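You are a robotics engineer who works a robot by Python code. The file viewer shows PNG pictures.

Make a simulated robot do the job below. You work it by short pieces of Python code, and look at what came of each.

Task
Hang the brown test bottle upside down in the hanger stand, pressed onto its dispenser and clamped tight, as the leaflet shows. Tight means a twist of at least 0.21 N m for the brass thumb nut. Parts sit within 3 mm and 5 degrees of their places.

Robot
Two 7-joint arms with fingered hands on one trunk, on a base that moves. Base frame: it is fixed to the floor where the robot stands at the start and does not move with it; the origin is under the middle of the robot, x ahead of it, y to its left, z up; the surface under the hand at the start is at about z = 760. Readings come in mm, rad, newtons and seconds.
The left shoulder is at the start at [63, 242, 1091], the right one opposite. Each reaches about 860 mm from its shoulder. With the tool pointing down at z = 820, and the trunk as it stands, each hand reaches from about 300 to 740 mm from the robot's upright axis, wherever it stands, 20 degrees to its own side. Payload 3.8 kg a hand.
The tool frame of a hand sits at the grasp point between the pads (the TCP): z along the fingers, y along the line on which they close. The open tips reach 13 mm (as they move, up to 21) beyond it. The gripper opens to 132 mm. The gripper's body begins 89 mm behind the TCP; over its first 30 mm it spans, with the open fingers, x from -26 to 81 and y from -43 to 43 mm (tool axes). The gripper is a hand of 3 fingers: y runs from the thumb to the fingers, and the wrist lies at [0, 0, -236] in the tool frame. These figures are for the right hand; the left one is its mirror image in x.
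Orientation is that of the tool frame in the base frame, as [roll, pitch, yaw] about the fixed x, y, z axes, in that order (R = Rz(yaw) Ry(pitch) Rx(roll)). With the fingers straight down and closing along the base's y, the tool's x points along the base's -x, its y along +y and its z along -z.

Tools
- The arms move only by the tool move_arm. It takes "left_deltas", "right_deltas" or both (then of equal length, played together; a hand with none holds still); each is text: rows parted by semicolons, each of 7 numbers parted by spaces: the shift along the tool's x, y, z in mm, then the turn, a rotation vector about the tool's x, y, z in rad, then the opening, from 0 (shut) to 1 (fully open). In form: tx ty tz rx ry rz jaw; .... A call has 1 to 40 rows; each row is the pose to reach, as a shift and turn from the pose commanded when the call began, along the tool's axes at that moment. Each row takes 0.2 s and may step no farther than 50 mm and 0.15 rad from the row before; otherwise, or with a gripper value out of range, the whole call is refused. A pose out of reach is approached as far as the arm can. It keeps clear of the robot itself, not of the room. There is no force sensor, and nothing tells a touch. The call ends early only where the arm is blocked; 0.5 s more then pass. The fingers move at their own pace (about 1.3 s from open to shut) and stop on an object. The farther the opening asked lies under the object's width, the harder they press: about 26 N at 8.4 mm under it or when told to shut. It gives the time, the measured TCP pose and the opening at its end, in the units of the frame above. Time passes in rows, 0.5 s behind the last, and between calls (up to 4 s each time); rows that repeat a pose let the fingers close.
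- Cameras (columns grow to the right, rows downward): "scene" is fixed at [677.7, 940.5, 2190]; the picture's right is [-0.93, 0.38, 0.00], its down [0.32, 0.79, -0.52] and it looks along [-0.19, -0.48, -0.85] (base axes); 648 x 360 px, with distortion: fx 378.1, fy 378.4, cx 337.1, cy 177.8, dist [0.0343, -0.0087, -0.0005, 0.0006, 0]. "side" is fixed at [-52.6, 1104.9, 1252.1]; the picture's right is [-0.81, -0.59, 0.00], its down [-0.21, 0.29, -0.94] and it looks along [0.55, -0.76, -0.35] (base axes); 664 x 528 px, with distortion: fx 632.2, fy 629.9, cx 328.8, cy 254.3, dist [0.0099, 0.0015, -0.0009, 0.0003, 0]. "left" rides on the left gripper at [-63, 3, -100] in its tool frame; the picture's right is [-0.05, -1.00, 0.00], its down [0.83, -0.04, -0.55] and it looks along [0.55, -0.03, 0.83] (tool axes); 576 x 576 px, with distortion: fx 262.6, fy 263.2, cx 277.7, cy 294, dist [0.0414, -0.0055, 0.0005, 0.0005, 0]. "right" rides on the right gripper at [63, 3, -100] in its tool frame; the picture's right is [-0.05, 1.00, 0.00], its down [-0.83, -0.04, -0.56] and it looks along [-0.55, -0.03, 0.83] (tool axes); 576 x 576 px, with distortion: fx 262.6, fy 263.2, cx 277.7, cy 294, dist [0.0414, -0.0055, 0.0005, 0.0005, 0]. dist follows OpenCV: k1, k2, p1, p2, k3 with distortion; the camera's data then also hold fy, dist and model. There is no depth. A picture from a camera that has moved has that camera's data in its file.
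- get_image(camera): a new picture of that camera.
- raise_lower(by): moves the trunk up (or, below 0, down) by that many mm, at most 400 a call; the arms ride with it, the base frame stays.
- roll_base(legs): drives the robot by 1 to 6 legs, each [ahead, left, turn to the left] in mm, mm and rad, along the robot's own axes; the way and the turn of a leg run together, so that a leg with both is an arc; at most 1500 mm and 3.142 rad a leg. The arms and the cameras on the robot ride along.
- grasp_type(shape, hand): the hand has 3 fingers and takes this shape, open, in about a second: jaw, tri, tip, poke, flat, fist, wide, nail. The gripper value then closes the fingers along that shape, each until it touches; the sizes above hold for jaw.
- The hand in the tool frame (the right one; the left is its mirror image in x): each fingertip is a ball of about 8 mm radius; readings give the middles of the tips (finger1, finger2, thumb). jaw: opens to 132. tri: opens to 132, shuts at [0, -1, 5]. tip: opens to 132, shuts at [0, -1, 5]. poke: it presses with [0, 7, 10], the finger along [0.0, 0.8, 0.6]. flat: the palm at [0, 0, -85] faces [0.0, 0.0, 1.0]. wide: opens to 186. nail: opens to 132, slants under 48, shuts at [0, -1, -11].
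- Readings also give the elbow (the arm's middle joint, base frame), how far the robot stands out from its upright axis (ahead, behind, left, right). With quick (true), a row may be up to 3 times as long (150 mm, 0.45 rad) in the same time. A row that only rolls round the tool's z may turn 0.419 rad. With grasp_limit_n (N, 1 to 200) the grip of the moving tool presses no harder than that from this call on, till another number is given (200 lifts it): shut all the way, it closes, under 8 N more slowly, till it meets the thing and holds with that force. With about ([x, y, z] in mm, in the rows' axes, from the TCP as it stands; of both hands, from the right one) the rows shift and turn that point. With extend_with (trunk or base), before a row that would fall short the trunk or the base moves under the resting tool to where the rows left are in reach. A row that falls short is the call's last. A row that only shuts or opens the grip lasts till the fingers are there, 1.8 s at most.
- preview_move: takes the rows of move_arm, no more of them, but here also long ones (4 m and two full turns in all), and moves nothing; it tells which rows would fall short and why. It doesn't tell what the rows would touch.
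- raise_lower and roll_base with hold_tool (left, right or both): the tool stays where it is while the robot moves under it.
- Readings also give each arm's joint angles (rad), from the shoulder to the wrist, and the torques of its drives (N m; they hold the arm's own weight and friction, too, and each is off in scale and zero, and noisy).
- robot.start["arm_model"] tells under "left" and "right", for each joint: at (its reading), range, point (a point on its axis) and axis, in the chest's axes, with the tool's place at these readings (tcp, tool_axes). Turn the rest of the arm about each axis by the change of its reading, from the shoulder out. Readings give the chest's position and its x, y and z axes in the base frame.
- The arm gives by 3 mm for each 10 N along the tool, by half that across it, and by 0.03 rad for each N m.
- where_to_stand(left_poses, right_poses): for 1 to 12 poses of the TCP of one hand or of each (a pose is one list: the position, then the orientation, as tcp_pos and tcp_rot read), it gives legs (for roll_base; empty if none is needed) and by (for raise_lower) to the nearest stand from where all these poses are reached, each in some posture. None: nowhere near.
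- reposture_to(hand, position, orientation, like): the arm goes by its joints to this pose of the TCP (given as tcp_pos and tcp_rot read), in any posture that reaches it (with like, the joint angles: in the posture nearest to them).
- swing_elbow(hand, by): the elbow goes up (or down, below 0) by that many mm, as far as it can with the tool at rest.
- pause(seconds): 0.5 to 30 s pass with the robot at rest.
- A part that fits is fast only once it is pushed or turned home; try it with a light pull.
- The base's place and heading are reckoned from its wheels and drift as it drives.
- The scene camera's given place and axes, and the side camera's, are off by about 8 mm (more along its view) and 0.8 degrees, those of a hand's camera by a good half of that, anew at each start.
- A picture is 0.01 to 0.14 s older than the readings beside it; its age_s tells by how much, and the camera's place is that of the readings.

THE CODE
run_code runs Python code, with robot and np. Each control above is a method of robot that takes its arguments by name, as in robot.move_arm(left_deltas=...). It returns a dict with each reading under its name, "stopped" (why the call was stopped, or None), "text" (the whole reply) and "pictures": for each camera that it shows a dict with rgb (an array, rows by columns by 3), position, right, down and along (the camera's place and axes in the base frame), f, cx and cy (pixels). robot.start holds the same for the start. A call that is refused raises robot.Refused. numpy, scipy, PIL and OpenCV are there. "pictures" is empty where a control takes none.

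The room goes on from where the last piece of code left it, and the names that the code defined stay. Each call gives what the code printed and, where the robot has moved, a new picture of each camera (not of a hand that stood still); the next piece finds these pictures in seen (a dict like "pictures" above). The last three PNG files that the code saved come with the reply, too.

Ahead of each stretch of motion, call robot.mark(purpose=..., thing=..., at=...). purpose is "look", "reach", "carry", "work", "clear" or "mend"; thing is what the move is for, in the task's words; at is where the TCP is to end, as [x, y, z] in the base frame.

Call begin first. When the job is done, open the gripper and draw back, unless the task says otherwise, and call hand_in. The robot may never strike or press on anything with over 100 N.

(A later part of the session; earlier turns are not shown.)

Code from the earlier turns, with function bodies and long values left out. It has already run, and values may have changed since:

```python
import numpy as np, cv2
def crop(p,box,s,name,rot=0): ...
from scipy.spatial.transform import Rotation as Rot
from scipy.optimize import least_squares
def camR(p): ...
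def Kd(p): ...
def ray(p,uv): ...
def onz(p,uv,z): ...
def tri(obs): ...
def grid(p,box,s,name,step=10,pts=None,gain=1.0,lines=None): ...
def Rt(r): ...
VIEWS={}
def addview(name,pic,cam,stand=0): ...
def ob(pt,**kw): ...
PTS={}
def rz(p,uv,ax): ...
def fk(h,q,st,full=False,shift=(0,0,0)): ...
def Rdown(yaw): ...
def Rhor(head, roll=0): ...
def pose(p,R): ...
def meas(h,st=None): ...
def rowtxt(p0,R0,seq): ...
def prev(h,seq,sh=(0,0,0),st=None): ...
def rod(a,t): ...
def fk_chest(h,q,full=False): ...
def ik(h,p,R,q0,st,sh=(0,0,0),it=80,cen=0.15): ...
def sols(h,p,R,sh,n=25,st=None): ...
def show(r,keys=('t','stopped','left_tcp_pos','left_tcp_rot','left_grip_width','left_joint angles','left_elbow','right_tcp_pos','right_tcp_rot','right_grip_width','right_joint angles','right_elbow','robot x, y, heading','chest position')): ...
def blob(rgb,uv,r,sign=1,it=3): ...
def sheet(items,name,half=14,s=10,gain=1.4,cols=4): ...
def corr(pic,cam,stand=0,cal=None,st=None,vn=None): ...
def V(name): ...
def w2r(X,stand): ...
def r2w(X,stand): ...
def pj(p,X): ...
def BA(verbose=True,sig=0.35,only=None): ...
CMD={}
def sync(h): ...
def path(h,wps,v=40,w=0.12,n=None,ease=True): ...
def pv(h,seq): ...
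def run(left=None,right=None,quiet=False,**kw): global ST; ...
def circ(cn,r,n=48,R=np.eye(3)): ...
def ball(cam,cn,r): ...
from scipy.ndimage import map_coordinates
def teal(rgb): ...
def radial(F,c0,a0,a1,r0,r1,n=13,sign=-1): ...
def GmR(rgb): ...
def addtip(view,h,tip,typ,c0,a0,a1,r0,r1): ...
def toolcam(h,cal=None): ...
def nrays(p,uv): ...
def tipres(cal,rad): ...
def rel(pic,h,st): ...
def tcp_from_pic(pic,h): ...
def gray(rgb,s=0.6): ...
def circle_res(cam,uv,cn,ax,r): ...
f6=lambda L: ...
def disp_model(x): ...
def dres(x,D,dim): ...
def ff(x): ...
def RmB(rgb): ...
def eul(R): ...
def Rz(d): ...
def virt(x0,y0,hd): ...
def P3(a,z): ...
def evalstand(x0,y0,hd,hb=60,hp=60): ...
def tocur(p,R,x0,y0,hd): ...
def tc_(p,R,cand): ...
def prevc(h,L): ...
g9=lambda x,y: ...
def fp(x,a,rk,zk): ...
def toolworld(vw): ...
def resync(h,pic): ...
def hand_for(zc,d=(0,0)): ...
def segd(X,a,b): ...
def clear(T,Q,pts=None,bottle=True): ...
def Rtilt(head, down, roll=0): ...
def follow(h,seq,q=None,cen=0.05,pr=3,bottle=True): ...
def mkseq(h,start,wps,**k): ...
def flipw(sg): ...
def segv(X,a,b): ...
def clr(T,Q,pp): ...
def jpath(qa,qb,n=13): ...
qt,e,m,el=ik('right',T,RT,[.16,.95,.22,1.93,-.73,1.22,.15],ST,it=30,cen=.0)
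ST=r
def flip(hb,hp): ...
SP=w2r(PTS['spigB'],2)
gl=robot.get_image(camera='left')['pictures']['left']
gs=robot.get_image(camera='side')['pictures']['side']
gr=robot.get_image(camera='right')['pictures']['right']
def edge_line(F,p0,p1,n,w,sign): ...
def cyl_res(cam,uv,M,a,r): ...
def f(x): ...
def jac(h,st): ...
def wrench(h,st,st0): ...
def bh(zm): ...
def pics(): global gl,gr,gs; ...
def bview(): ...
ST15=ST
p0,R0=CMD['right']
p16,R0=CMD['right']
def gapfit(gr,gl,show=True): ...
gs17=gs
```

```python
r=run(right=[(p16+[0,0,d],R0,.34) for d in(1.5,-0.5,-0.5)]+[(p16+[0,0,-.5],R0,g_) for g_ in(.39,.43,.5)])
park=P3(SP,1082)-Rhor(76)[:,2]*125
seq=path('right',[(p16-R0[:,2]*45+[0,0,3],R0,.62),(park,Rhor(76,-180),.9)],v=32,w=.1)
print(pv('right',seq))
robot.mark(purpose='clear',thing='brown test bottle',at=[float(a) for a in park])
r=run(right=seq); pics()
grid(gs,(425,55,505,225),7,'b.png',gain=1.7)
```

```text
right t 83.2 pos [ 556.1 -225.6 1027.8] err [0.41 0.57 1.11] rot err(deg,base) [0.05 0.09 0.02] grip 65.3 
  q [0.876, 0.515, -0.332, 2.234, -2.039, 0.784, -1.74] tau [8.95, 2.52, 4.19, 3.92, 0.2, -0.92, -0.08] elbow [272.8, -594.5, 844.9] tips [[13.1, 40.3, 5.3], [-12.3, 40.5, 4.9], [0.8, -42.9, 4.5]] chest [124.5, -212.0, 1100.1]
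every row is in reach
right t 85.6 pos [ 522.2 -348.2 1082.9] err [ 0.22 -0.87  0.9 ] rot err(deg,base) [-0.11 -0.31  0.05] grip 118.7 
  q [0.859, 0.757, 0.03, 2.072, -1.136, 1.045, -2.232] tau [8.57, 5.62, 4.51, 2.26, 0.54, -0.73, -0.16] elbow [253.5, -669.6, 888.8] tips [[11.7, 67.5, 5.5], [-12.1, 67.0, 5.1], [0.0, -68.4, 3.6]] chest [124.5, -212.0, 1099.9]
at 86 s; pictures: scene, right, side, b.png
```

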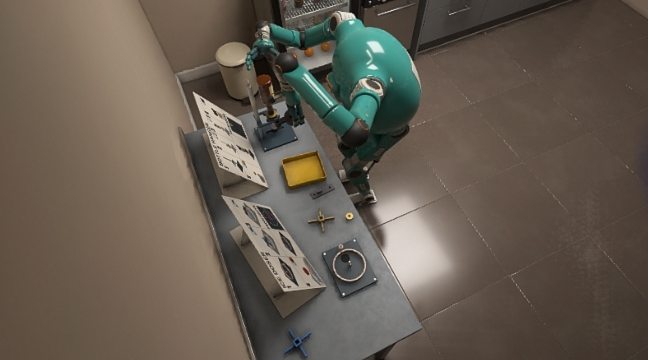

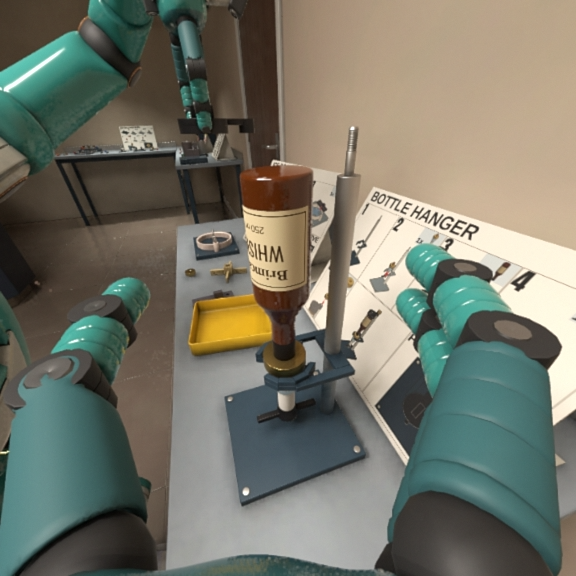

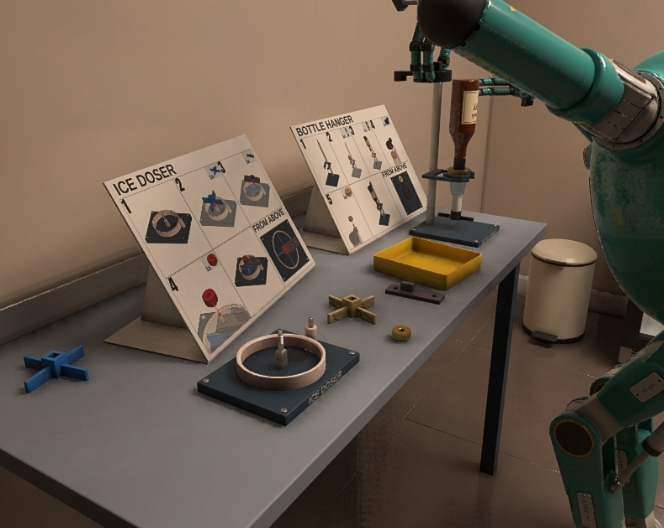

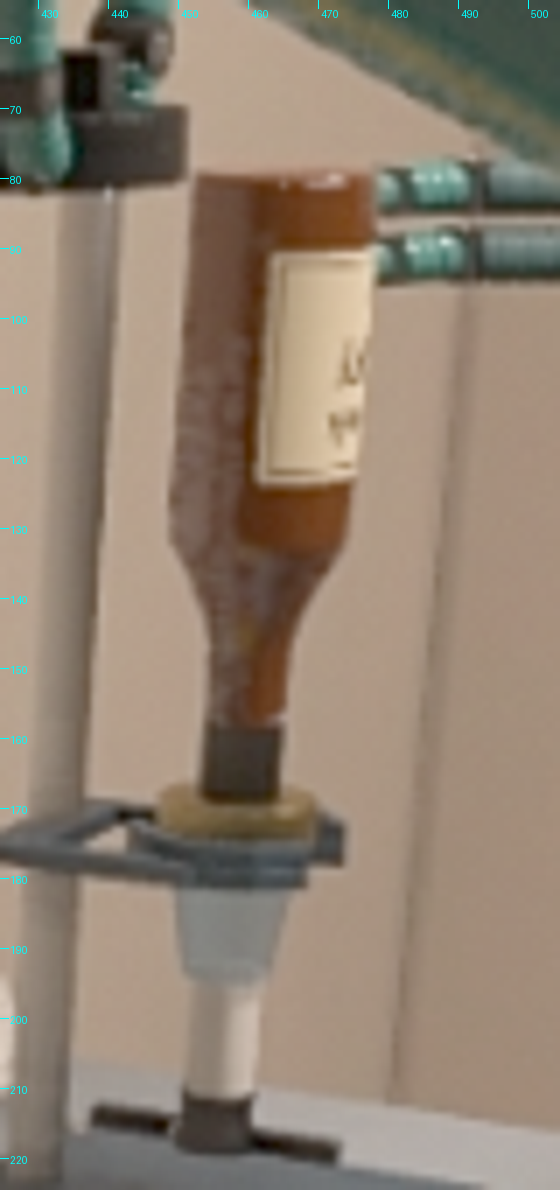

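```python
addview('right18',dict(gr),'right',2); R18=gr['rgb']; addview('left9',dict(gl),'left',2); L9=gl['rgb']; side18=dict(gs)
v=V('right18'); it=[]
for n,uv,rr in [('H1',(246,491),6),('H2',(230,398),3.5)]:
    u=blob(R18,uv,rr,1); ob(n,right18=u); it.append((n,R18,u)); print(n,u,pj(v,PTS[n]))
print(pj(v,[PTS['posttop'],PTS['stud'],PTS['nut']]))
grid(gr,(170,105,375,225),6.5,'a.png',gain=1.7,pts=pj(v,[PTS['posttop'],PTS['stud']]))
grid(gl,(185,30,375,345),4,'b.png',gain=1.9)
grid(VIEWS['left3']['pic'],(185,30,375,345),4,'c.png',gain=1.9)
```

```text
H1 [245.43 491.53] [[244.87 491.52]]
H2 [229.3  399.08] [[229.28 399.04]]
[[346.91 176.  ]
 [351.73 127.2 ]
 [189.49 271.04]]
at 86 s; pictures: a.png, b.png, c.png
```

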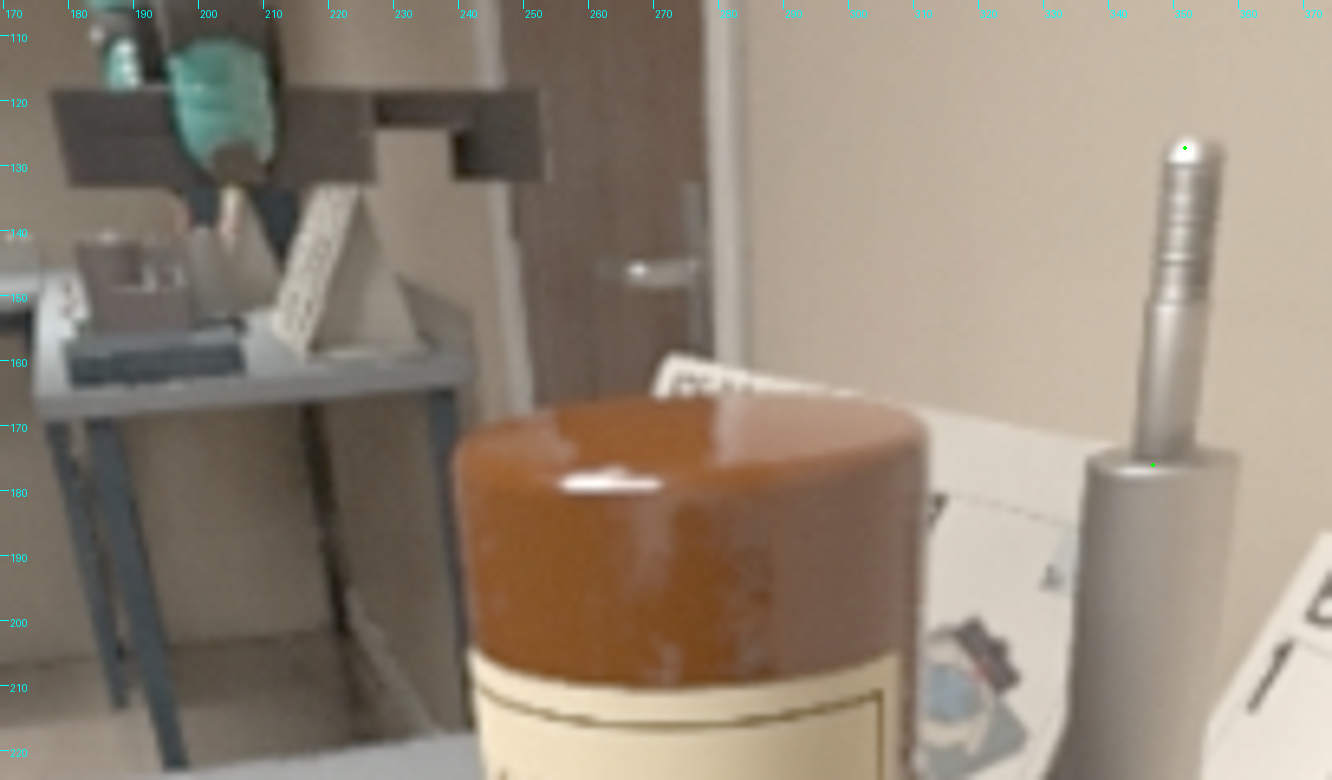

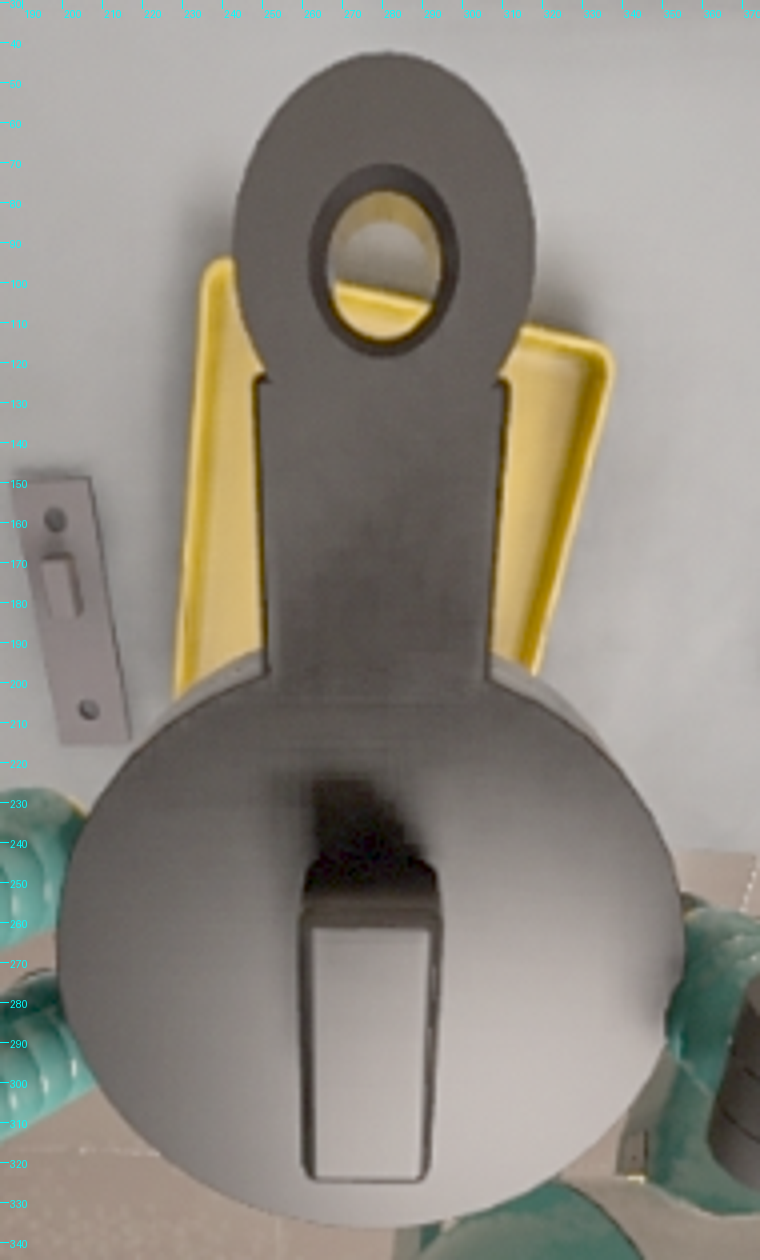

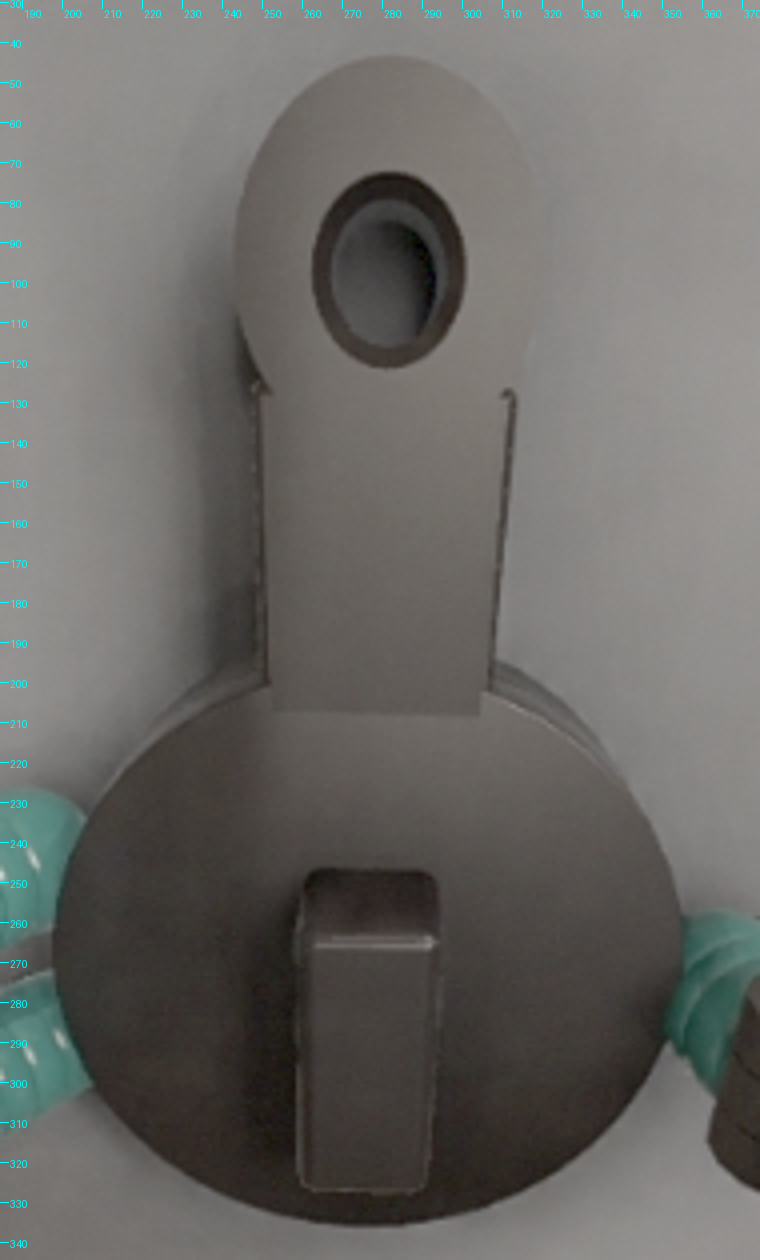

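```python
ob('posttop',right18=(348.4,175.4)); ob('stud',right18=(353.2,126.3))
ob('H2',left9=blob(L9,(386,195),4.5,1)+[.2,-.2]); ob('H3',left9=blob(L9,(417,81),6,1)+[.3,-.7]); ob('nut',left9=blob(L9,(113,212),3.5,-1))
BA(only=['posttop','stud','spigB']); tc=toolcam('right'); tl=toolcam('left')
vr=V('right18'); vs=V('side0')
G=gray(R18); GS=gray(side18['rgb'],.4); zup=np.array([0,0,1.])
eR=np.vstack([edge_line(G,(239.6,180),(241.5,200),4,2,0),edge_line(G,(312.2,173),(311.4,200),4,2,0)])
eS=np.vstack([edge_line(GS,(452.3,83),(450.6,108),5,2,0),edge_line(GS,(477.8,96),(476.6,110),4,2,0)])
sb=least_squares(lambda x:np.r_[cyl_res(vr,eR,P3(x,1100),zup,x[2])/.2,cyl_res(vs,eS,P3(x,1100),zup,x[2])/.7,(x[2]-28.5)/.3],[542,-227,28.5],loss='soft_l1'); print('bottle',sb.x,sb.fun)
BTOP=sb.x[:2]; print('top z',rz(vs,(465,79.4),BTOP),rz(vr,(239.5,174.5),BTOP),rz(vr,(312,170),BTOP))
def clampfit(L,show=None):
    GL=gray(L)
    cup=np.vstack([radial(GL,(277,267),55,135,60,80,7,1),radial(GL,(277,267),-50,-15,62,85,4,1)])
    boss=np.vstack([radial(GL,(280.5,90),-185,5,32,54,12,1)])
    hole=radial(GL,(280.3,94.5),0,330,16.5,27,12,1) 
    hole=np.array([radial(GL,(280.3,94.5),a,a,np.hypot(18.8*np.cos(np.radians(a)),24*np.sin(np.radians(a)))-2.5,np.hypot(18.8*np.cos(np.radians(a)),24*np.sin(np.radians(a)))+2.5,1,1)[0] for a in range(0,360,30)])
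    if show: grid(L,(185,30,375,345),4,show,gain=1.9,pts=np.vstack([cup,boss,hole]))
    return cup,boss,hole
cup,boss,hole=clampfit(L9,'a.png')
pwl,Rwl=toolworld('left9')
def f(x):
    p=x[:3]; R=Rot.from_rotvec(x[3:6]).as_matrix(); ax=R[:,2]; h=p+R@np.array([-64.3,0,0])
    W=lambda X:pwl+Rwl@X
    # bottom edge seen edge-on from the right camera
    d=[W(p+R@np.array([a,0,x[8]])) for a in(33,-75)]; uv=pj(vr,d)
    return np.r_[circle_res(tl,cup,p,ax,x[9])/.2,circle_res(tl,boss,h,ax,x[6])/.1,circle_res(tl,hole,h,ax,x[7])/.1,(uv[:,1]-[133.0,132.3])/.4,(x[8]-18.5)/1,(x[9]-35.2)/.3]
sC=least_squares(f,[0,0,-2,0,0,0,12,6,18.5,35.2],loss='soft_l1'); print(sC.x[:3],np.degrees(sC.x[3:6]),sC.x[6:]); print(sC.fun); sdv=np.sqrt(np.diag(np.linalg.inv(sC.jac.T@sC.jac))); print(sdv[:3],np.degrees(sdv[3:6]))
print('left hand world',pwl,'cmd',r2w(CMD['left'][0],2),'dR',np.degrees(Rot.from_matrix(Rwl@CMD['left'][1].T).as_rotvec()))
```

```text
scene [-2.66 -0.55 -8.33] [ 0.66 -0.37 -0.66] sd [3.9  3.87 2.96] [0.13 0.14 0.12]
side [ 1.04  4.28 -0.5 ] [-0.15  0.08  0.1 ] sd [2.23 1.8  2.19] [0.09 0.11 0.09]
left [ 0.1   5.86 -1.48] [ 0.14 -0.28  0.26] sd [0.42 0.4  0.48] [0.11 0.09 0.09]
right [ 3.3  -3.23 -2.32] [ 0.1  -0.24 -0.34] sd [0.26 0.26 0.43] [0.08 0.07 0.08]
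stand 1 [-0.92 -3.99] 0.018340569902336405
stand 2 [-10.58  -3.09] 0.24520330247307628
 vn right0 [ 0.12 -0.13  0.34] [ 0.08  0.05 -0.01]
 vn left0 [0.11 0.11 0.01] [-0.03 -0.02  0.08]
 vn right1 [-0.02  0.1  -0.07] [ 0.   -0.   -0.03]
 vn left1 [-0.24 -0.11  0.13] [ 0.02 -0.06 -0.1 ]
 vn right2 [-0.12  0.24  0.28] [-0.04  0.06 -0.12]
 vn right5 [-0.3   0.16  0.15] [-0.08 -0.12  0.15]
 vn right6 [-0.02 -0.19 -0.5 ] [ 0.04 -0.01 -0.01]
 vn right7 [ 0.19  0.55 -0.32] [-0.09  0.02  0.04]
 vn left2 [0.56 0.   0.19] [-0.01  0.05  0.02]
 vn right8 [ 0.16 -0.61  0.04] [ 0.11 -0.02 -0.02]
 vn left5 [-0.03 -0.61  0.4 ] [0.14 0.05 0.02]
 vn right9 [-0.15 -0.09 -0.22] [ 0.03 -0.03 -0.01]
 vn right10 [-0.01  0.15 -0.05] [-0.02  0.02 -0.02]
 vn left6 [ 0.    0.05 -0.13] [-0.01 -0.01 -0.  ]
 vn right12 [-0.43  0.11 -0.1 ] [-0.09 -0.12 -0.02]
 vn right14 [ 0.24 -0.55 -0.17] [ 0.09 -0.   -0.02]
 vn left7 [ 0.02  0.05 -0.05] [-0.01 -0.01 -0.  ]
 vn right18 [-0.4   0.15  0.34] [-0.02 -0.02 -0.02]
 vn left9 [ 0.03  0.06 -0.06] [-0.01  0.01 -0.02]
posttop [ 606.98 -222.92 1104.43] sd [1.25 1.23 0.46] right8:0.1 side0:0.1 scene0:0.5 right12:0.2 right14:0.2 right18:0.2
spigB [ 541.75 -227.17  938.94] sd [1.28 1.18 0.71] right10:0.0 left6:0.1 side0:0.2
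stud [ 606.96 -222.88 1139.  ] sd [1.25 1.24 0.47] side0:0.5 scene0:1.3 right12:0.5 right14:0.1 right18:0.0
bottle [ 542.68 -227.28   28.64] [-0.35 -0.48  0.17  0.83  1.03 -2.5   1.37 -0.69  0.38 -0.23  0.08  0.09  0.09  0.    0.88 -3.17  0.79  0.46]
top z (-0.9, 1112.7) (-28.0, 1113.2) (28.3, 1113.7)
[-0.22  0.93 -1.8 ] [ 3.19  2.46 -1.6 ] [12.01  5.99 17.71 35.3 ]
[ 13.1    0.87 -35.86 -34.28  -0.67   0.49   0.85   0.56   0.53  -0.33  -0.81   0.43   0.14   0.03   0.53  -0.02   0.45  -0.1   -0.02  -0.09  -0.25  -0.74
  -0.4    0.58   0.08   0.41   0.49  -0.25  -0.94   0.15  -0.55  -0.33  -0.08   0.38  -0.1    0.07   0.25  -0.79   0.32]
[0.06 0.38 0.36] [1.04 0.36 0.31]
left hand world [ 494.28   25.65 1149.18] cmd [ 492.71   26.45 1149.5 ] dR [-0.03 -0.03  0.19]
at 86 s; pictures: a.png
```

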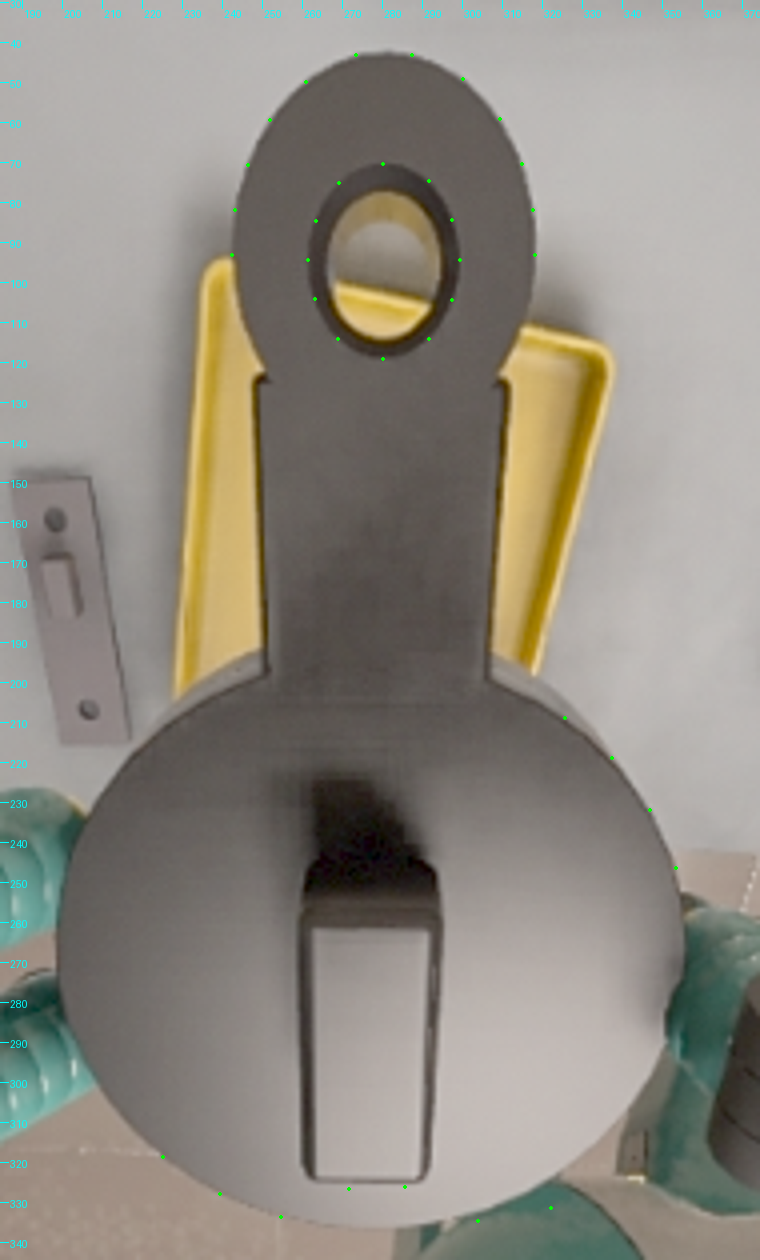

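```python
def ell(F,c0,a,b,angs,w=2.5,sign=0):
    out=[]
    for t in np.radians(angs):
        p=np.array(c0)+[a*np.cos(t),b*np.sin(t)]; n=np.array([b*np.cos(t),a*np.sin(t)]); n/=np.linalg.norm(n)
        rr=np.arange(-w,w,.1); P_=p+np.outer(rr,n); g=np.gradient(map_coordinates(F,[P_[:,1],P_[:,0]],order=3)); g=np.abs(g) if sign==0 else g*sign; out.append(P_[g.argmax()])
    return np.array(out)
GL=gray(L9)
cup=np.vstack([ell(GL,(277,265.5),78.3,70.5,[-48,-35,-20,100,115,130,145,175,183,215,228],3,1),ell(GmR(L9),(277,265.5),78.3,70.5,[62,70,-3,170,190,200],3,1)])
low=ell(GL,(280.6,95.5),14.2,18.8,range(0,360,45),2,-1)
grid(L9,(185,30,375,345),4,'a.png',gain=1.9,pts=np.vstack([cup,boss,hole,low]))
def f(x):
    p=x[:3]; R=Rot.from_rotvec(x[3:6]).as_matrix(); ax=R[:,2]; h=p+R@np.array([-x[11],0,0]); W=lambda X:pwl+Rwl@X
    uv=pj(vr,[W(p+R@np.array([a,0,x[8]])) for a in(33,-75)])
    return np.r_[circle_res(tl,cup,p,ax,x[9])/.2,circle_res(tl,boss,h,ax,x[6])/.1,circle_res(tl,hole,h,ax,x[7])/.1,circle_res(tl,low,h+ax*16,ax,x[10])/.1,(uv[:,1]-[133.0,132.3])/.4,(x[8]-18.5)/1,(x[9]-35.2)/.3,(x[11]-64.5)/.5]
sC=least_squares(f,[0,0,-2,0,0,0,12,6,18.5,35.2,5.3,64.3],loss='soft_l1'); print(sC.x[:3],np.degrees(sC.x[3:6]),sC.x[6:]); print(sC.fun); sdv=np.sqrt(np.diag(np.linalg.inv(sC.jac.T@sC.jac))); print(sdv[:3],np.degrees(sdv[3:6]))
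```

```text
[ 0.13  0.43 -2.9 ] [ 0.34 -1.77 -1.95] [11.24  5.64 18.44 35.21  4.91 64.35]
[  2.65   0.46  -1.76   3.9    2.12   0.68  -1.12  -1.37  -1.26   2.42   4.2   -0.16  -0.25  -4.52  -1.91  -1.01   0.6    1.03   0.36  -0.11   0.01  -0.74
  -0.34  -0.64  -0.23   0.08   0.23  -0.01   0.48   0.28  -0.12   0.35   0.79   0.44  -0.22   0.58  -0.39  -0.55  -0.54  -0.07  -0.43   0.13  -1.11  -1.72
  -0.65  -0.14   0.96   1.3    0.9    4.35 -11.4   -0.06   0.04  -0.29]
[0.37 0.14 0.63] [0.23 0.37 0.12]
at 86 s; pictures: a.png
```

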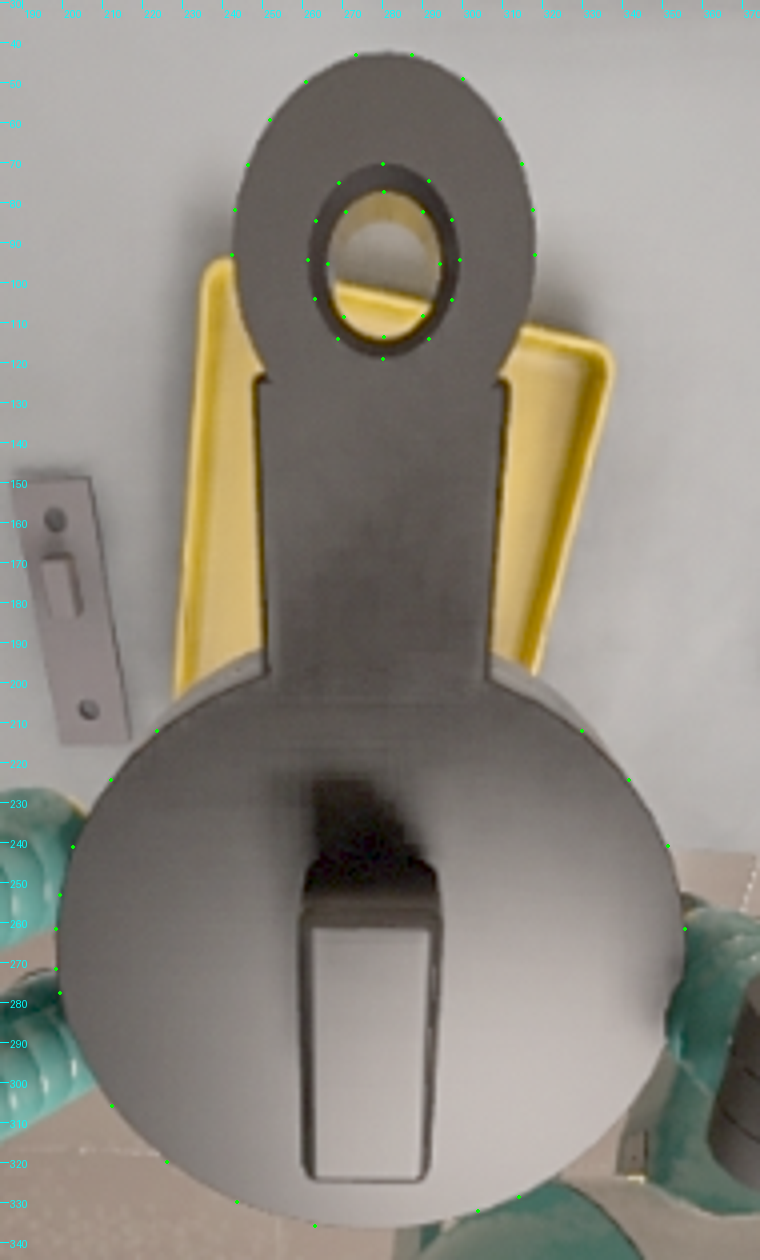

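```python
STw=PTS['stud'].copy(); yawS=np.degrees(np.arctan2(*(STw[:2]-BTOP)[[1,0]])); print(yawS,np.linalg.norm(STw[:2]-BTOP))
Rcl=Rot.from_rotvec(np.radians([0.3,1.0,-1.8])).as_matrix(); pcl=np.array([0,0.5,-2.3])
Rwt=Rdown(yawS)@Rcl.T
offL=pwl-CMD['left'][0]; dRL=Rwl@CMD['left'][1].T
def Lcmd(pw_,Rw_):  # world pose -> commanded pose, through this stand's fit
    return w2r(pw_,2)-(w2r(pwl,2)-CMD0[0]),dRL.T@Rw_
CMD0=CMD['left']
cen=(BTOP+STw[:2]-64.4*np.array([np.cos(np.radians(yawS)),np.sin(np.radians(yawS))]))/2
def clamp_at(ztop): return Lcmd(P3(cen,ztop)-Rwt@pcl,Rwt)
pA,RA=clamp_at(1166); print(pA)
seq=path('left',[((540,-70,1160),RA,.43),(pA+[0,25,3],RA,.43),(pA,RA,.43)],v=38)
print(len(seq),pv('left',seq))
robot.mark(purpose='carry',thing='clamp',at=[float(a) for a in clamp_at(1122)[0]])
r=run(left=seq); pics()
grid(gr,(210,70,390,225),7,'a.png',gain=1.7)
grid(gl,(185,30,375,345),4,'b.png',gain=1.6)
```

```text
3.917177683212116 64.43062053391313
[ 551.68 -225.84 1164.02]
9 every row is in reach
left t 87.8 pos [ 552.5 -226.8 1163.5] err [ 0.82 -0.96 -0.52] rot err(deg,base) [-0.09  0.28  0.05] grip 61.6 
  q [2.527, 0.899, -1.37, 1.468, -1.009, 1.843, -0.157] tau [15.91, 3.55, 8.39, -3.62, -0.06, -0.21, -0.09] elbow [469.2, 45.8, 1304.0] tips [[-11.7, 37.6, 6.6], [12.0, 37.7, 6.5], [0.1, -40.4, 4.8]] chest [124.4, -212.0, 1100.3]
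at 88 s; pictures: scene, right, left, side, a.png, b.png
```

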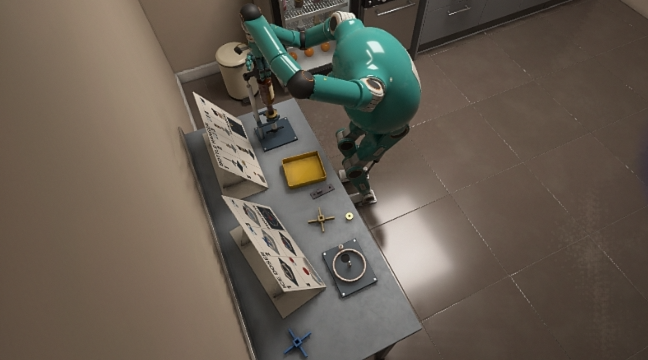

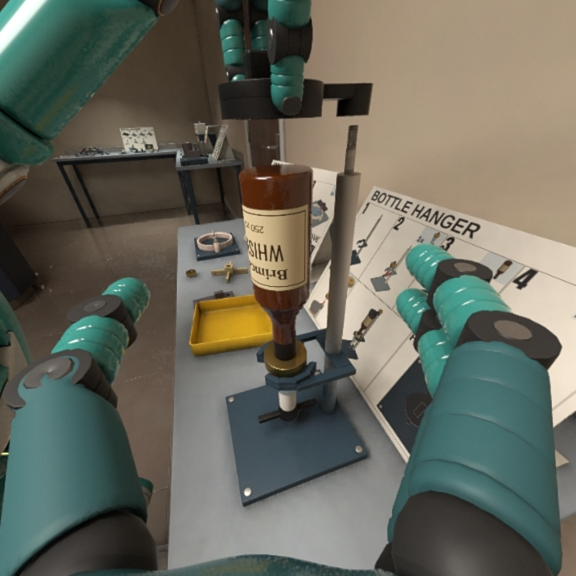

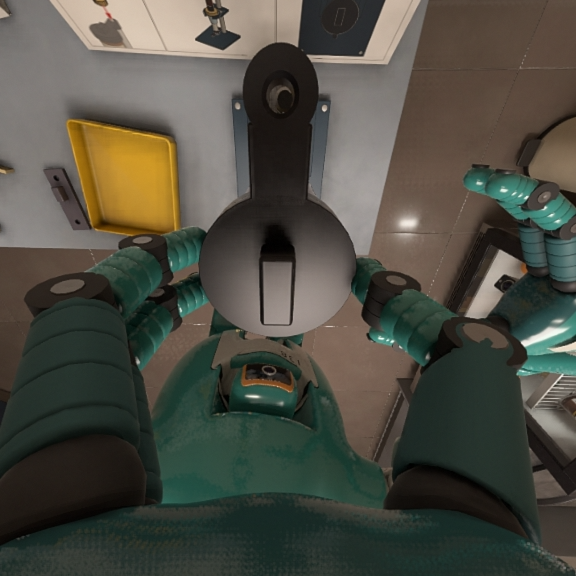

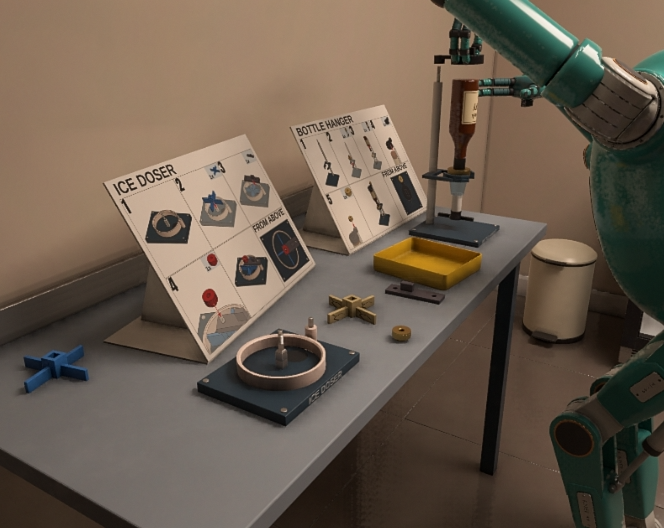

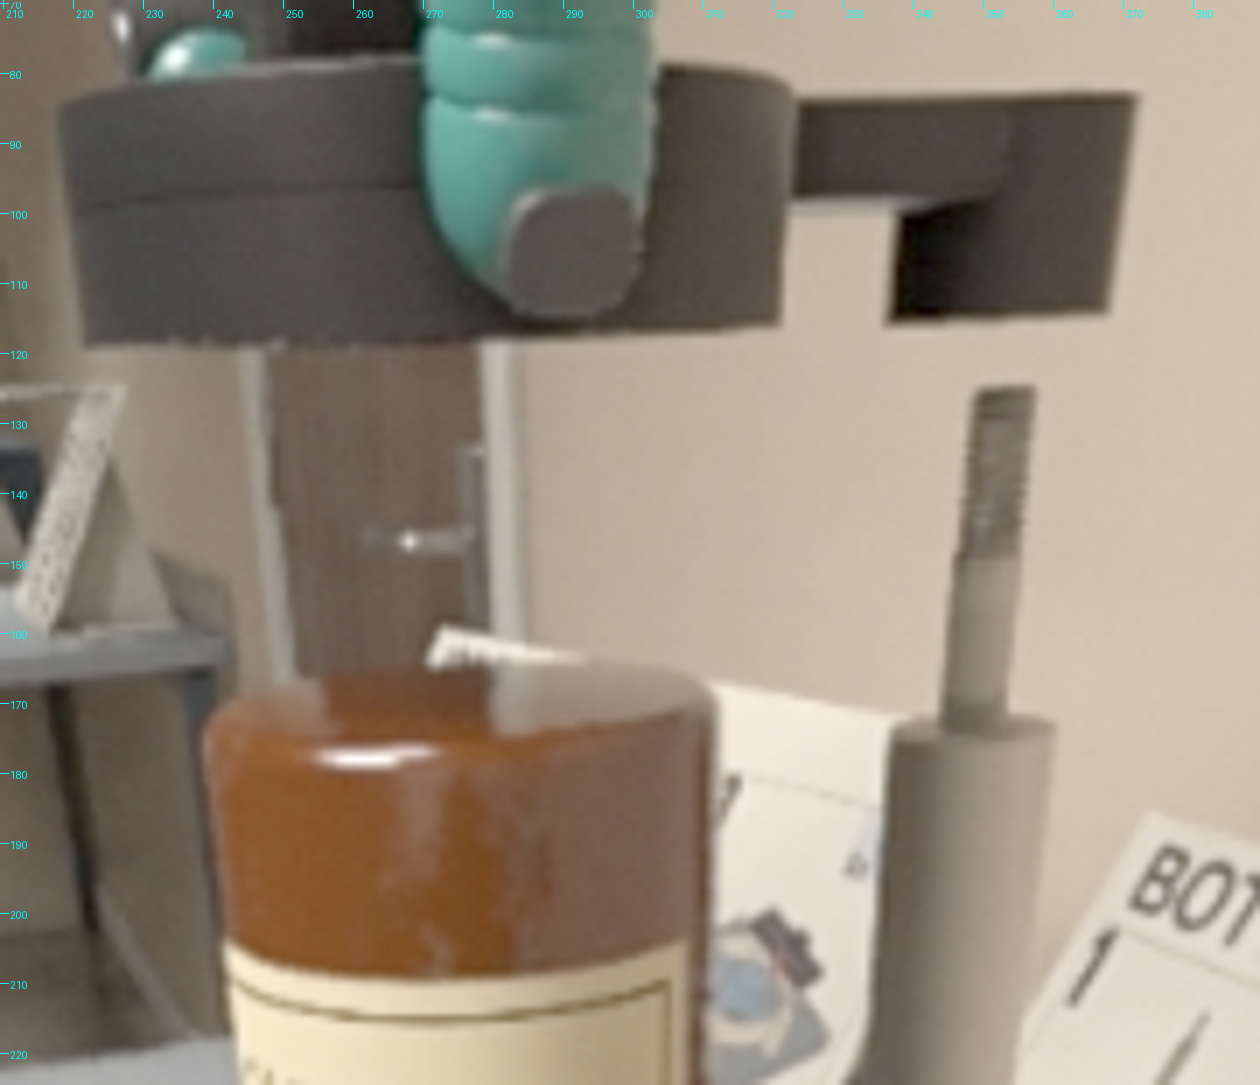

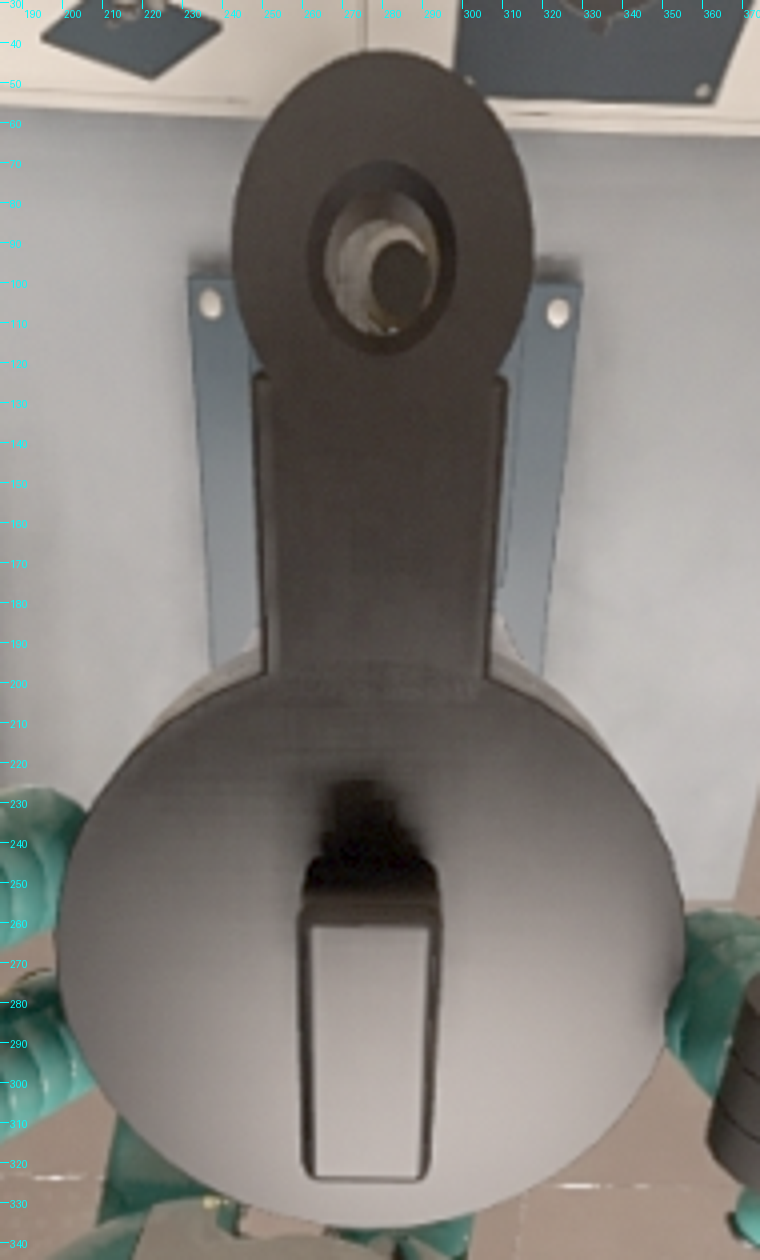

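```python
addview('right19',dict(gr),'right',2); addview('left10',dict(gl),'left',2); side19=dict(gs); R19=gr['rgb']; L10=gl['rgb']
ob('H1',right19=blob(R19,(247,492),6,1)); ob('H2',right19=blob(R19,(230,399),3.5,1))
ob('H3',left10=blob(L10,(237,105),6,1)); ob('H4',left10=blob(L10,(323.5,107),6,1),right0=(157.9,288.3),right18=blob(R18,(358,449),5,1),right19=blob(R19,(359,449),5,1))
ob('posttop',right19=(348.5,174.1)); ob('stud',right19=(353.2,124.8),left10=(284.3,98.7)); ob('ph1',left10=blob(L10,(77,219),4,-1))
PTS['H4']=PTS['H1']+PTS['H3']-PTS['H2']
BA(only=['posttop','stud','H4','H3','ph1']); tc=toolcam('right'); tl=toolcam('left')
vr=V('right19'); vl=V('left10'); vs=V('side0'); G=gray(R19); GL=gray(L10); GS=gray(gs['rgb'],.4)
cupR=np.vstack([edge_line(G,(218.3,89),(221,115),4,2,0),edge_line(G,(322.3,101),(321.2,114),3,2,0)])
bossR=np.vstack([edge_line(G,(337.3,102),(336.4,113),3,2,0),edge_line(G,(372,86),(368.2,112),4,2,0)])
botR=np.vstack([edge_line(G,(223,119),(240,119),3,2,0),edge_line(G,(290,117.3),(318,116.2),3,2,0)]); botB=edge_line(G,(339,115.4),(365,114.3),3,2,0)
cup=np.vstack([ell(GL,(276.7,265.5),78.3,70.5,[-48,-35,-20,60,75,90,115,130,145,180,215,228],3,1)])
boss=ell(GL,(279.7,92),37.6,50.3,range(-180,1,20),3,1); hole=ell(GL,(279.7,93.5),18.8,24.2,range(0,360,30),2,1)
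eR=np.vstack([edge_line(G,(239,179),(241,199),4,2,0),edge_line(G,(312.2,172),(311.2,199),4,2,0)])
eS=np.vstack([edge_line(GS,(452.3,83),(450.6,108),5,2,0),edge_line(GS,(477.8,96),(476.6,110),4,2,0)])
sb=least_squares(lambda x:np.r_[cyl_res(vr,eR,P3(x,1100),zup,x[2])/.2,cyl_res(vs,eS,P3(x,1100),zup,x[2])/.7,(x[2]-28.5)/.3],[542,-227,28.5],loss='soft_l1'); print('bottle',sb.x)
def f(x):
    p=x[:3]; R=Rot.from_rotvec(x[3:6]).as_matrix(); ax=R[:,2]; h=p+R@np.array([x[10],0,0])
    pl=lambda uv,c,r:np.array([min(np.abs(pj(vr,circ(c,r,720,R)[m])[:,0]-q[0]).argmin(),10**6) for q in uv])
    def low(uv,c,r):
        P_=pj(vr,circ(c,r,720,R)); out=[]
        for q in uv:
            k=np.abs(P_[:,0]-q[0])<1.0; out.append(P_[k,1].max()-q[1] if k.any() else 0)
        return np.array(out)
    return np.r_[circle_res(vl,cup,p,ax,x[9])/.25,circle_res(vl,boss,h,ax,x[6])/.1,circle_res(vl,hole,h,ax,x[7])/.15,cyl_res(vr,cupR,p,ax,x[9])/.25,cyl_res(vr,bossR,h,ax,x[6])/.25,
        low(botR,p-ax*x[8],x[9])/.3,low(botB,h-ax*x[8],x[6])/.3,(x[8]-18)/.5,(x[10]-64.5)/.5]
sW=least_squares(f,[542,-227,1166,0,0,.07,12,6,18,35.2,64.4],loss='soft_l1',diff_step=1e-4,x_scale=[1,1,1,.02,.02,.02,1,1,1,1,1]); x=sW.x
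print(x[:3],np.degrees(x[3:6]),x[6:]); print(sW.fun)
RW=Rot.from_rotvec(x[3:6]).as_matrix(); hW=x[:3]+RW@[x[10],0,0]; print('hole top',hW,'hole bottom',hW-RW[:,2]*18,'stud',PTS['stud'],'cup bottom',x[:3]-RW[:,2]*18)
grid(gr,(210,70,390,225),7,'a.png',gain=1.7,lines=[pj(vr,circ(c_,r_,60,RW)) for c_,r_ in[(x[:3],x[9]),(x[:3]-RW[:,2]*x[8],x[9]),(hW,x[6]),(hW-RW[:,2]*x[8],x[6])]])
```

```text
scene [-2.27 -0.73 -9.05] [ 0.65 -0.38 -0.66] sd [3.83 3.86 2.9 ] [0.13 0.14 0.12]
side [ 1.29  4.63 -1.15] [-0.14  0.07  0.12] sd [2.16 1.76 2.13] [0.08 0.1  0.09]
left [-0.    5.64 -1.68] [ 0.1  -0.27  0.27] sd [0.37 0.34 0.44] [0.09 0.08 0.08]
right [ 3.22 -3.21 -2.4 ] [ 0.12 -0.24 -0.34] sd [0.25 0.26 0.42] [0.07 0.07 0.07]
stand 1 [-0.94 -3.61] 0.01521562304982126
stand 2 [-10.32  -3.11] 0.26008675902202016
 vn right0 [ 0.1  -0.08  0.31] [ 0.09  0.04 -0.01]
 vn left0 [0.09 0.12 0.01] [-0.03 -0.03  0.07]
 vn right1 [-0.02  0.12 -0.09] [-0.01 -0.01 -0.03]
 vn left1 [-0.25 -0.12  0.13] [ 0.02 -0.06 -0.1 ]
 vn right2 [-0.13  0.23  0.3 ] [-0.05  0.07 -0.12]
 vn right5 [-0.29  0.17  0.16] [-0.09 -0.12  0.15]
 vn right6 [-0.01 -0.18 -0.48] [ 0.04 -0.01 -0.01]
 vn right7 [ 0.15  0.56 -0.28] [-0.09  0.01  0.04]
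 vn left2 [0.67 0.01 0.21] [-0.01  0.06  0.03]
 vn right8 [-0.18 -0.68 -0.  ] [ 0.12 -0.04  0.02]
 vn left5 [ 0.01 -0.59  0.44] [0.13 0.05 0.03]
 vn right9 [-0.3  -0.17 -0.22] [ 0.05 -0.05 -0.02]
 vn right10 [-0.14  0.08 -0.07] [-0.01 -0.   -0.03]
 vn left6 [ 0.03  0.09 -0.07] [-0.01 -0.01  0.01]
 vn right12 [-0.35  0.15 -0.12] [-0.13 -0.1  -0.03]
 vn right14 [ 0.32 -0.44 -0.44] [ 0.06 -0.   -0.01]
 vn left7 [ 0.05  0.06 -0.01] [-0.02 -0.    0.  ]
 vn right18 [-0.5   0.19  0.09] [-0.07 -0.02 -0.05]
 vn left9 [ 0.06  0.08 -0.02] [-0.02  0.01 -0.01]
 vn right19 [-0.19 -0.26  0.64] [ 0.15 -0.02 -0.01]
 vn left10 [-0.53 -0.65 -0.41] [ 0.06 -0.05 -0.02]
H3 [ 613.93 -157.02  772.02] sd [1.25 1.13 0.75] right0:0.2 side0:0.1 scene0:0.2 left5:0.0 right10:0.1 left6:0.2 left7:0.1 left9:0.1 left10:0.1
H4 [ 622.29 -288.89  772.8 ] sd [1.42 1.23 1.13] left10:0.1 right0:0.3 right18:0.1 right19:0.1
ph1 [406.52 145.52 767.44] sd [0.97 0.95 0.91] right0:0.2 left0:0.1 side0:0.1 scene0:0.4 left5:0.1 left10:0.0
posttop [ 606.76 -223.39 1104.56] sd [1.2  1.2  0.42] right8:0.0 side0:0.1 scene0:0.4 right12:0.1 right14:0.2 right18:0.2 right19:0.1
stud [ 606.72 -223.36 1139.05] sd [1.2  1.2  0.44] side0:0.5 scene0:1.3 right12:0.6 right14:0.1 right18:0.0 right19:0.0 left10:0.1
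bottle [ 542.33 -227.29   28.74]
[ 542.39 -226.07 1166.32] [-0.7   1.68  3.98] [11.87  5.96 19.24 34.78 63.82]
[ 0.53  0.04  0.08 -7.6   5.42  6.21 -6.4  -5.56  0.66  0.73 -0.26  0.28 -0.19  0.13  0.14  0.25  0.4   0.13 -0.09  0.2   0.28  0.56 -0.58  0.37  0.07  0.16
  0.23  0.23  0.13 -0.14 -0.12 -0.17 -0.27  0.03 -0.06  0.08  0.23 -0.43 -0.1  -0.58  0.02 -0.68 -0.41 -0.74 -1.06 -0.92 -0.77 -0.91 -0.55  2.   -0.02 -0.38
 -0.16 -0.25 -0.47  0.11  0.37  2.48 -1.36]
hole top [ 606.02 -221.66 1164.43] hole bottom [ 605.5  -221.89 1146.44] stud [ 606.72 -223.36 1139.05] cup bottom [ 541.87 -226.31 1148.33]
at 88 s; pictures: a.png
```

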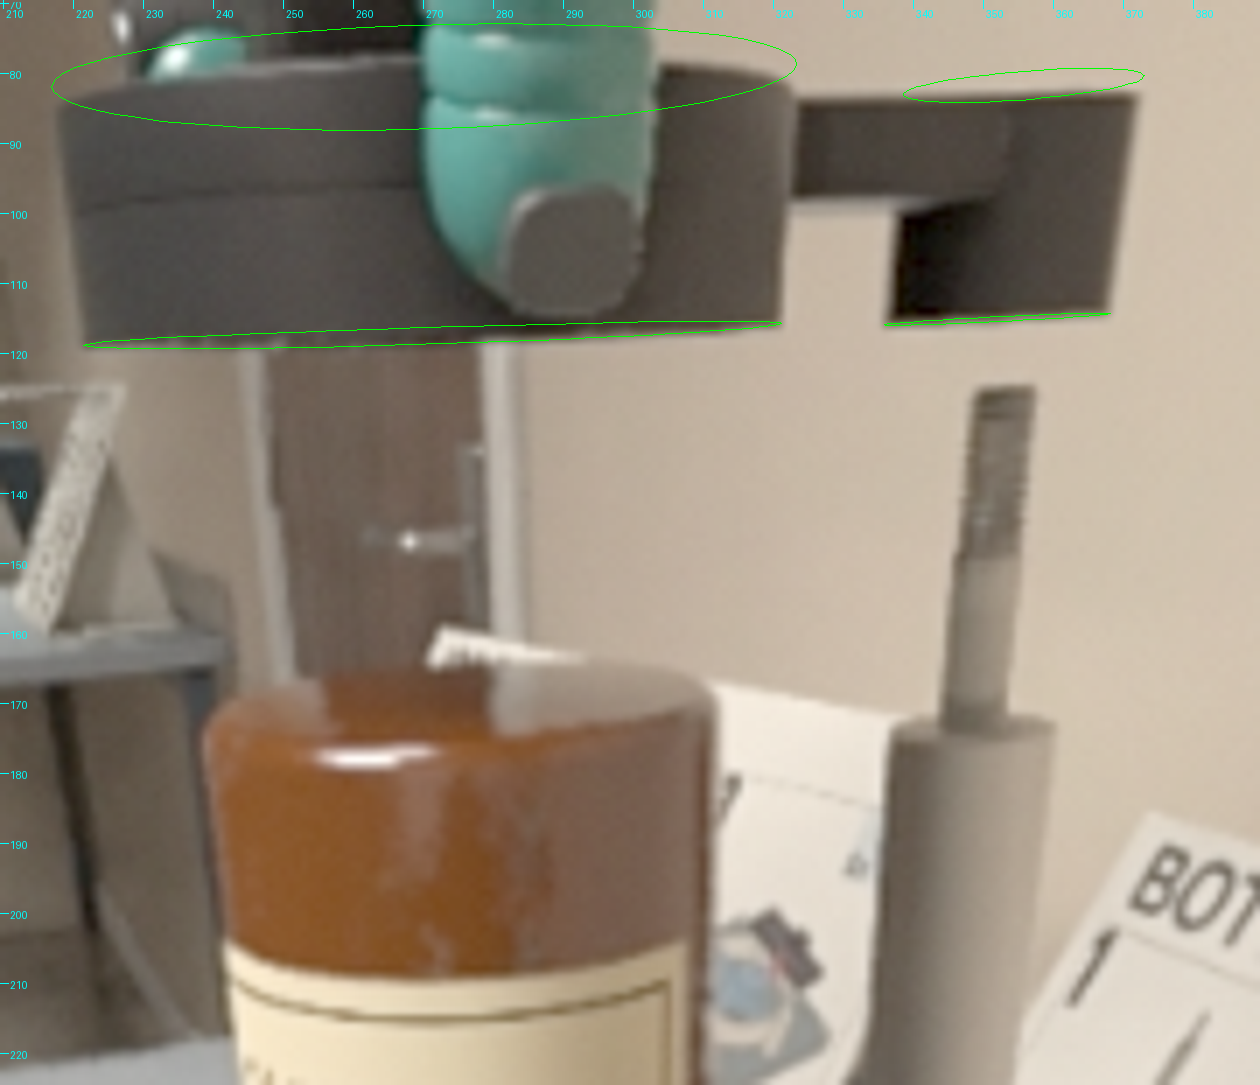

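```python
p0,R0=CMD['left']; dR=Rot.from_rotvec(np.radians([0.4,-1.5,-0.3])).as_matrix(); RL=dR@R0; pL=p0+[0.3,-1.4,0]
STL0=ST
r=run(left=[(pL+[0,0,-d],RL,.43) for d in(1.5,4,9,16,23,28)]); print(wrench('left',ST,STL0)); pics()
grid(gr,(210,90,390,225),7,'a.png',gain=1.7)
grid(gl,(230,30,330,140),7,'b.png',gain=1.6)
grid(gs,(425,50,495,105),14,'c.png',gain=1.7)
```

```text
left t 89.4 pos [ 553.4 -229.3 1136.8] err [ 1.42 -2.06  0.78] rot err(deg,base) [ 0.08 -0.04  0.14] grip 61.6 
  q [2.508, 0.909, -1.407, 1.552, -1.042, 1.773, -0.133] tau [16.29, 3.13, 7.94, -4.92, -0.27, -0.39, -0.17] elbow [476.3, 48.3, 1299.1] tips [[-12.6, 39.0, 5.0], [12.0, 37.7, 6.5], [0.1, -40.4, 4.8]] chest [124.6, -211.6, 1100.0]
[ 1.24 -0.64  0.17]
at 89 s; pictures: scene, right, left, side, a.png, b.png, c.png
```

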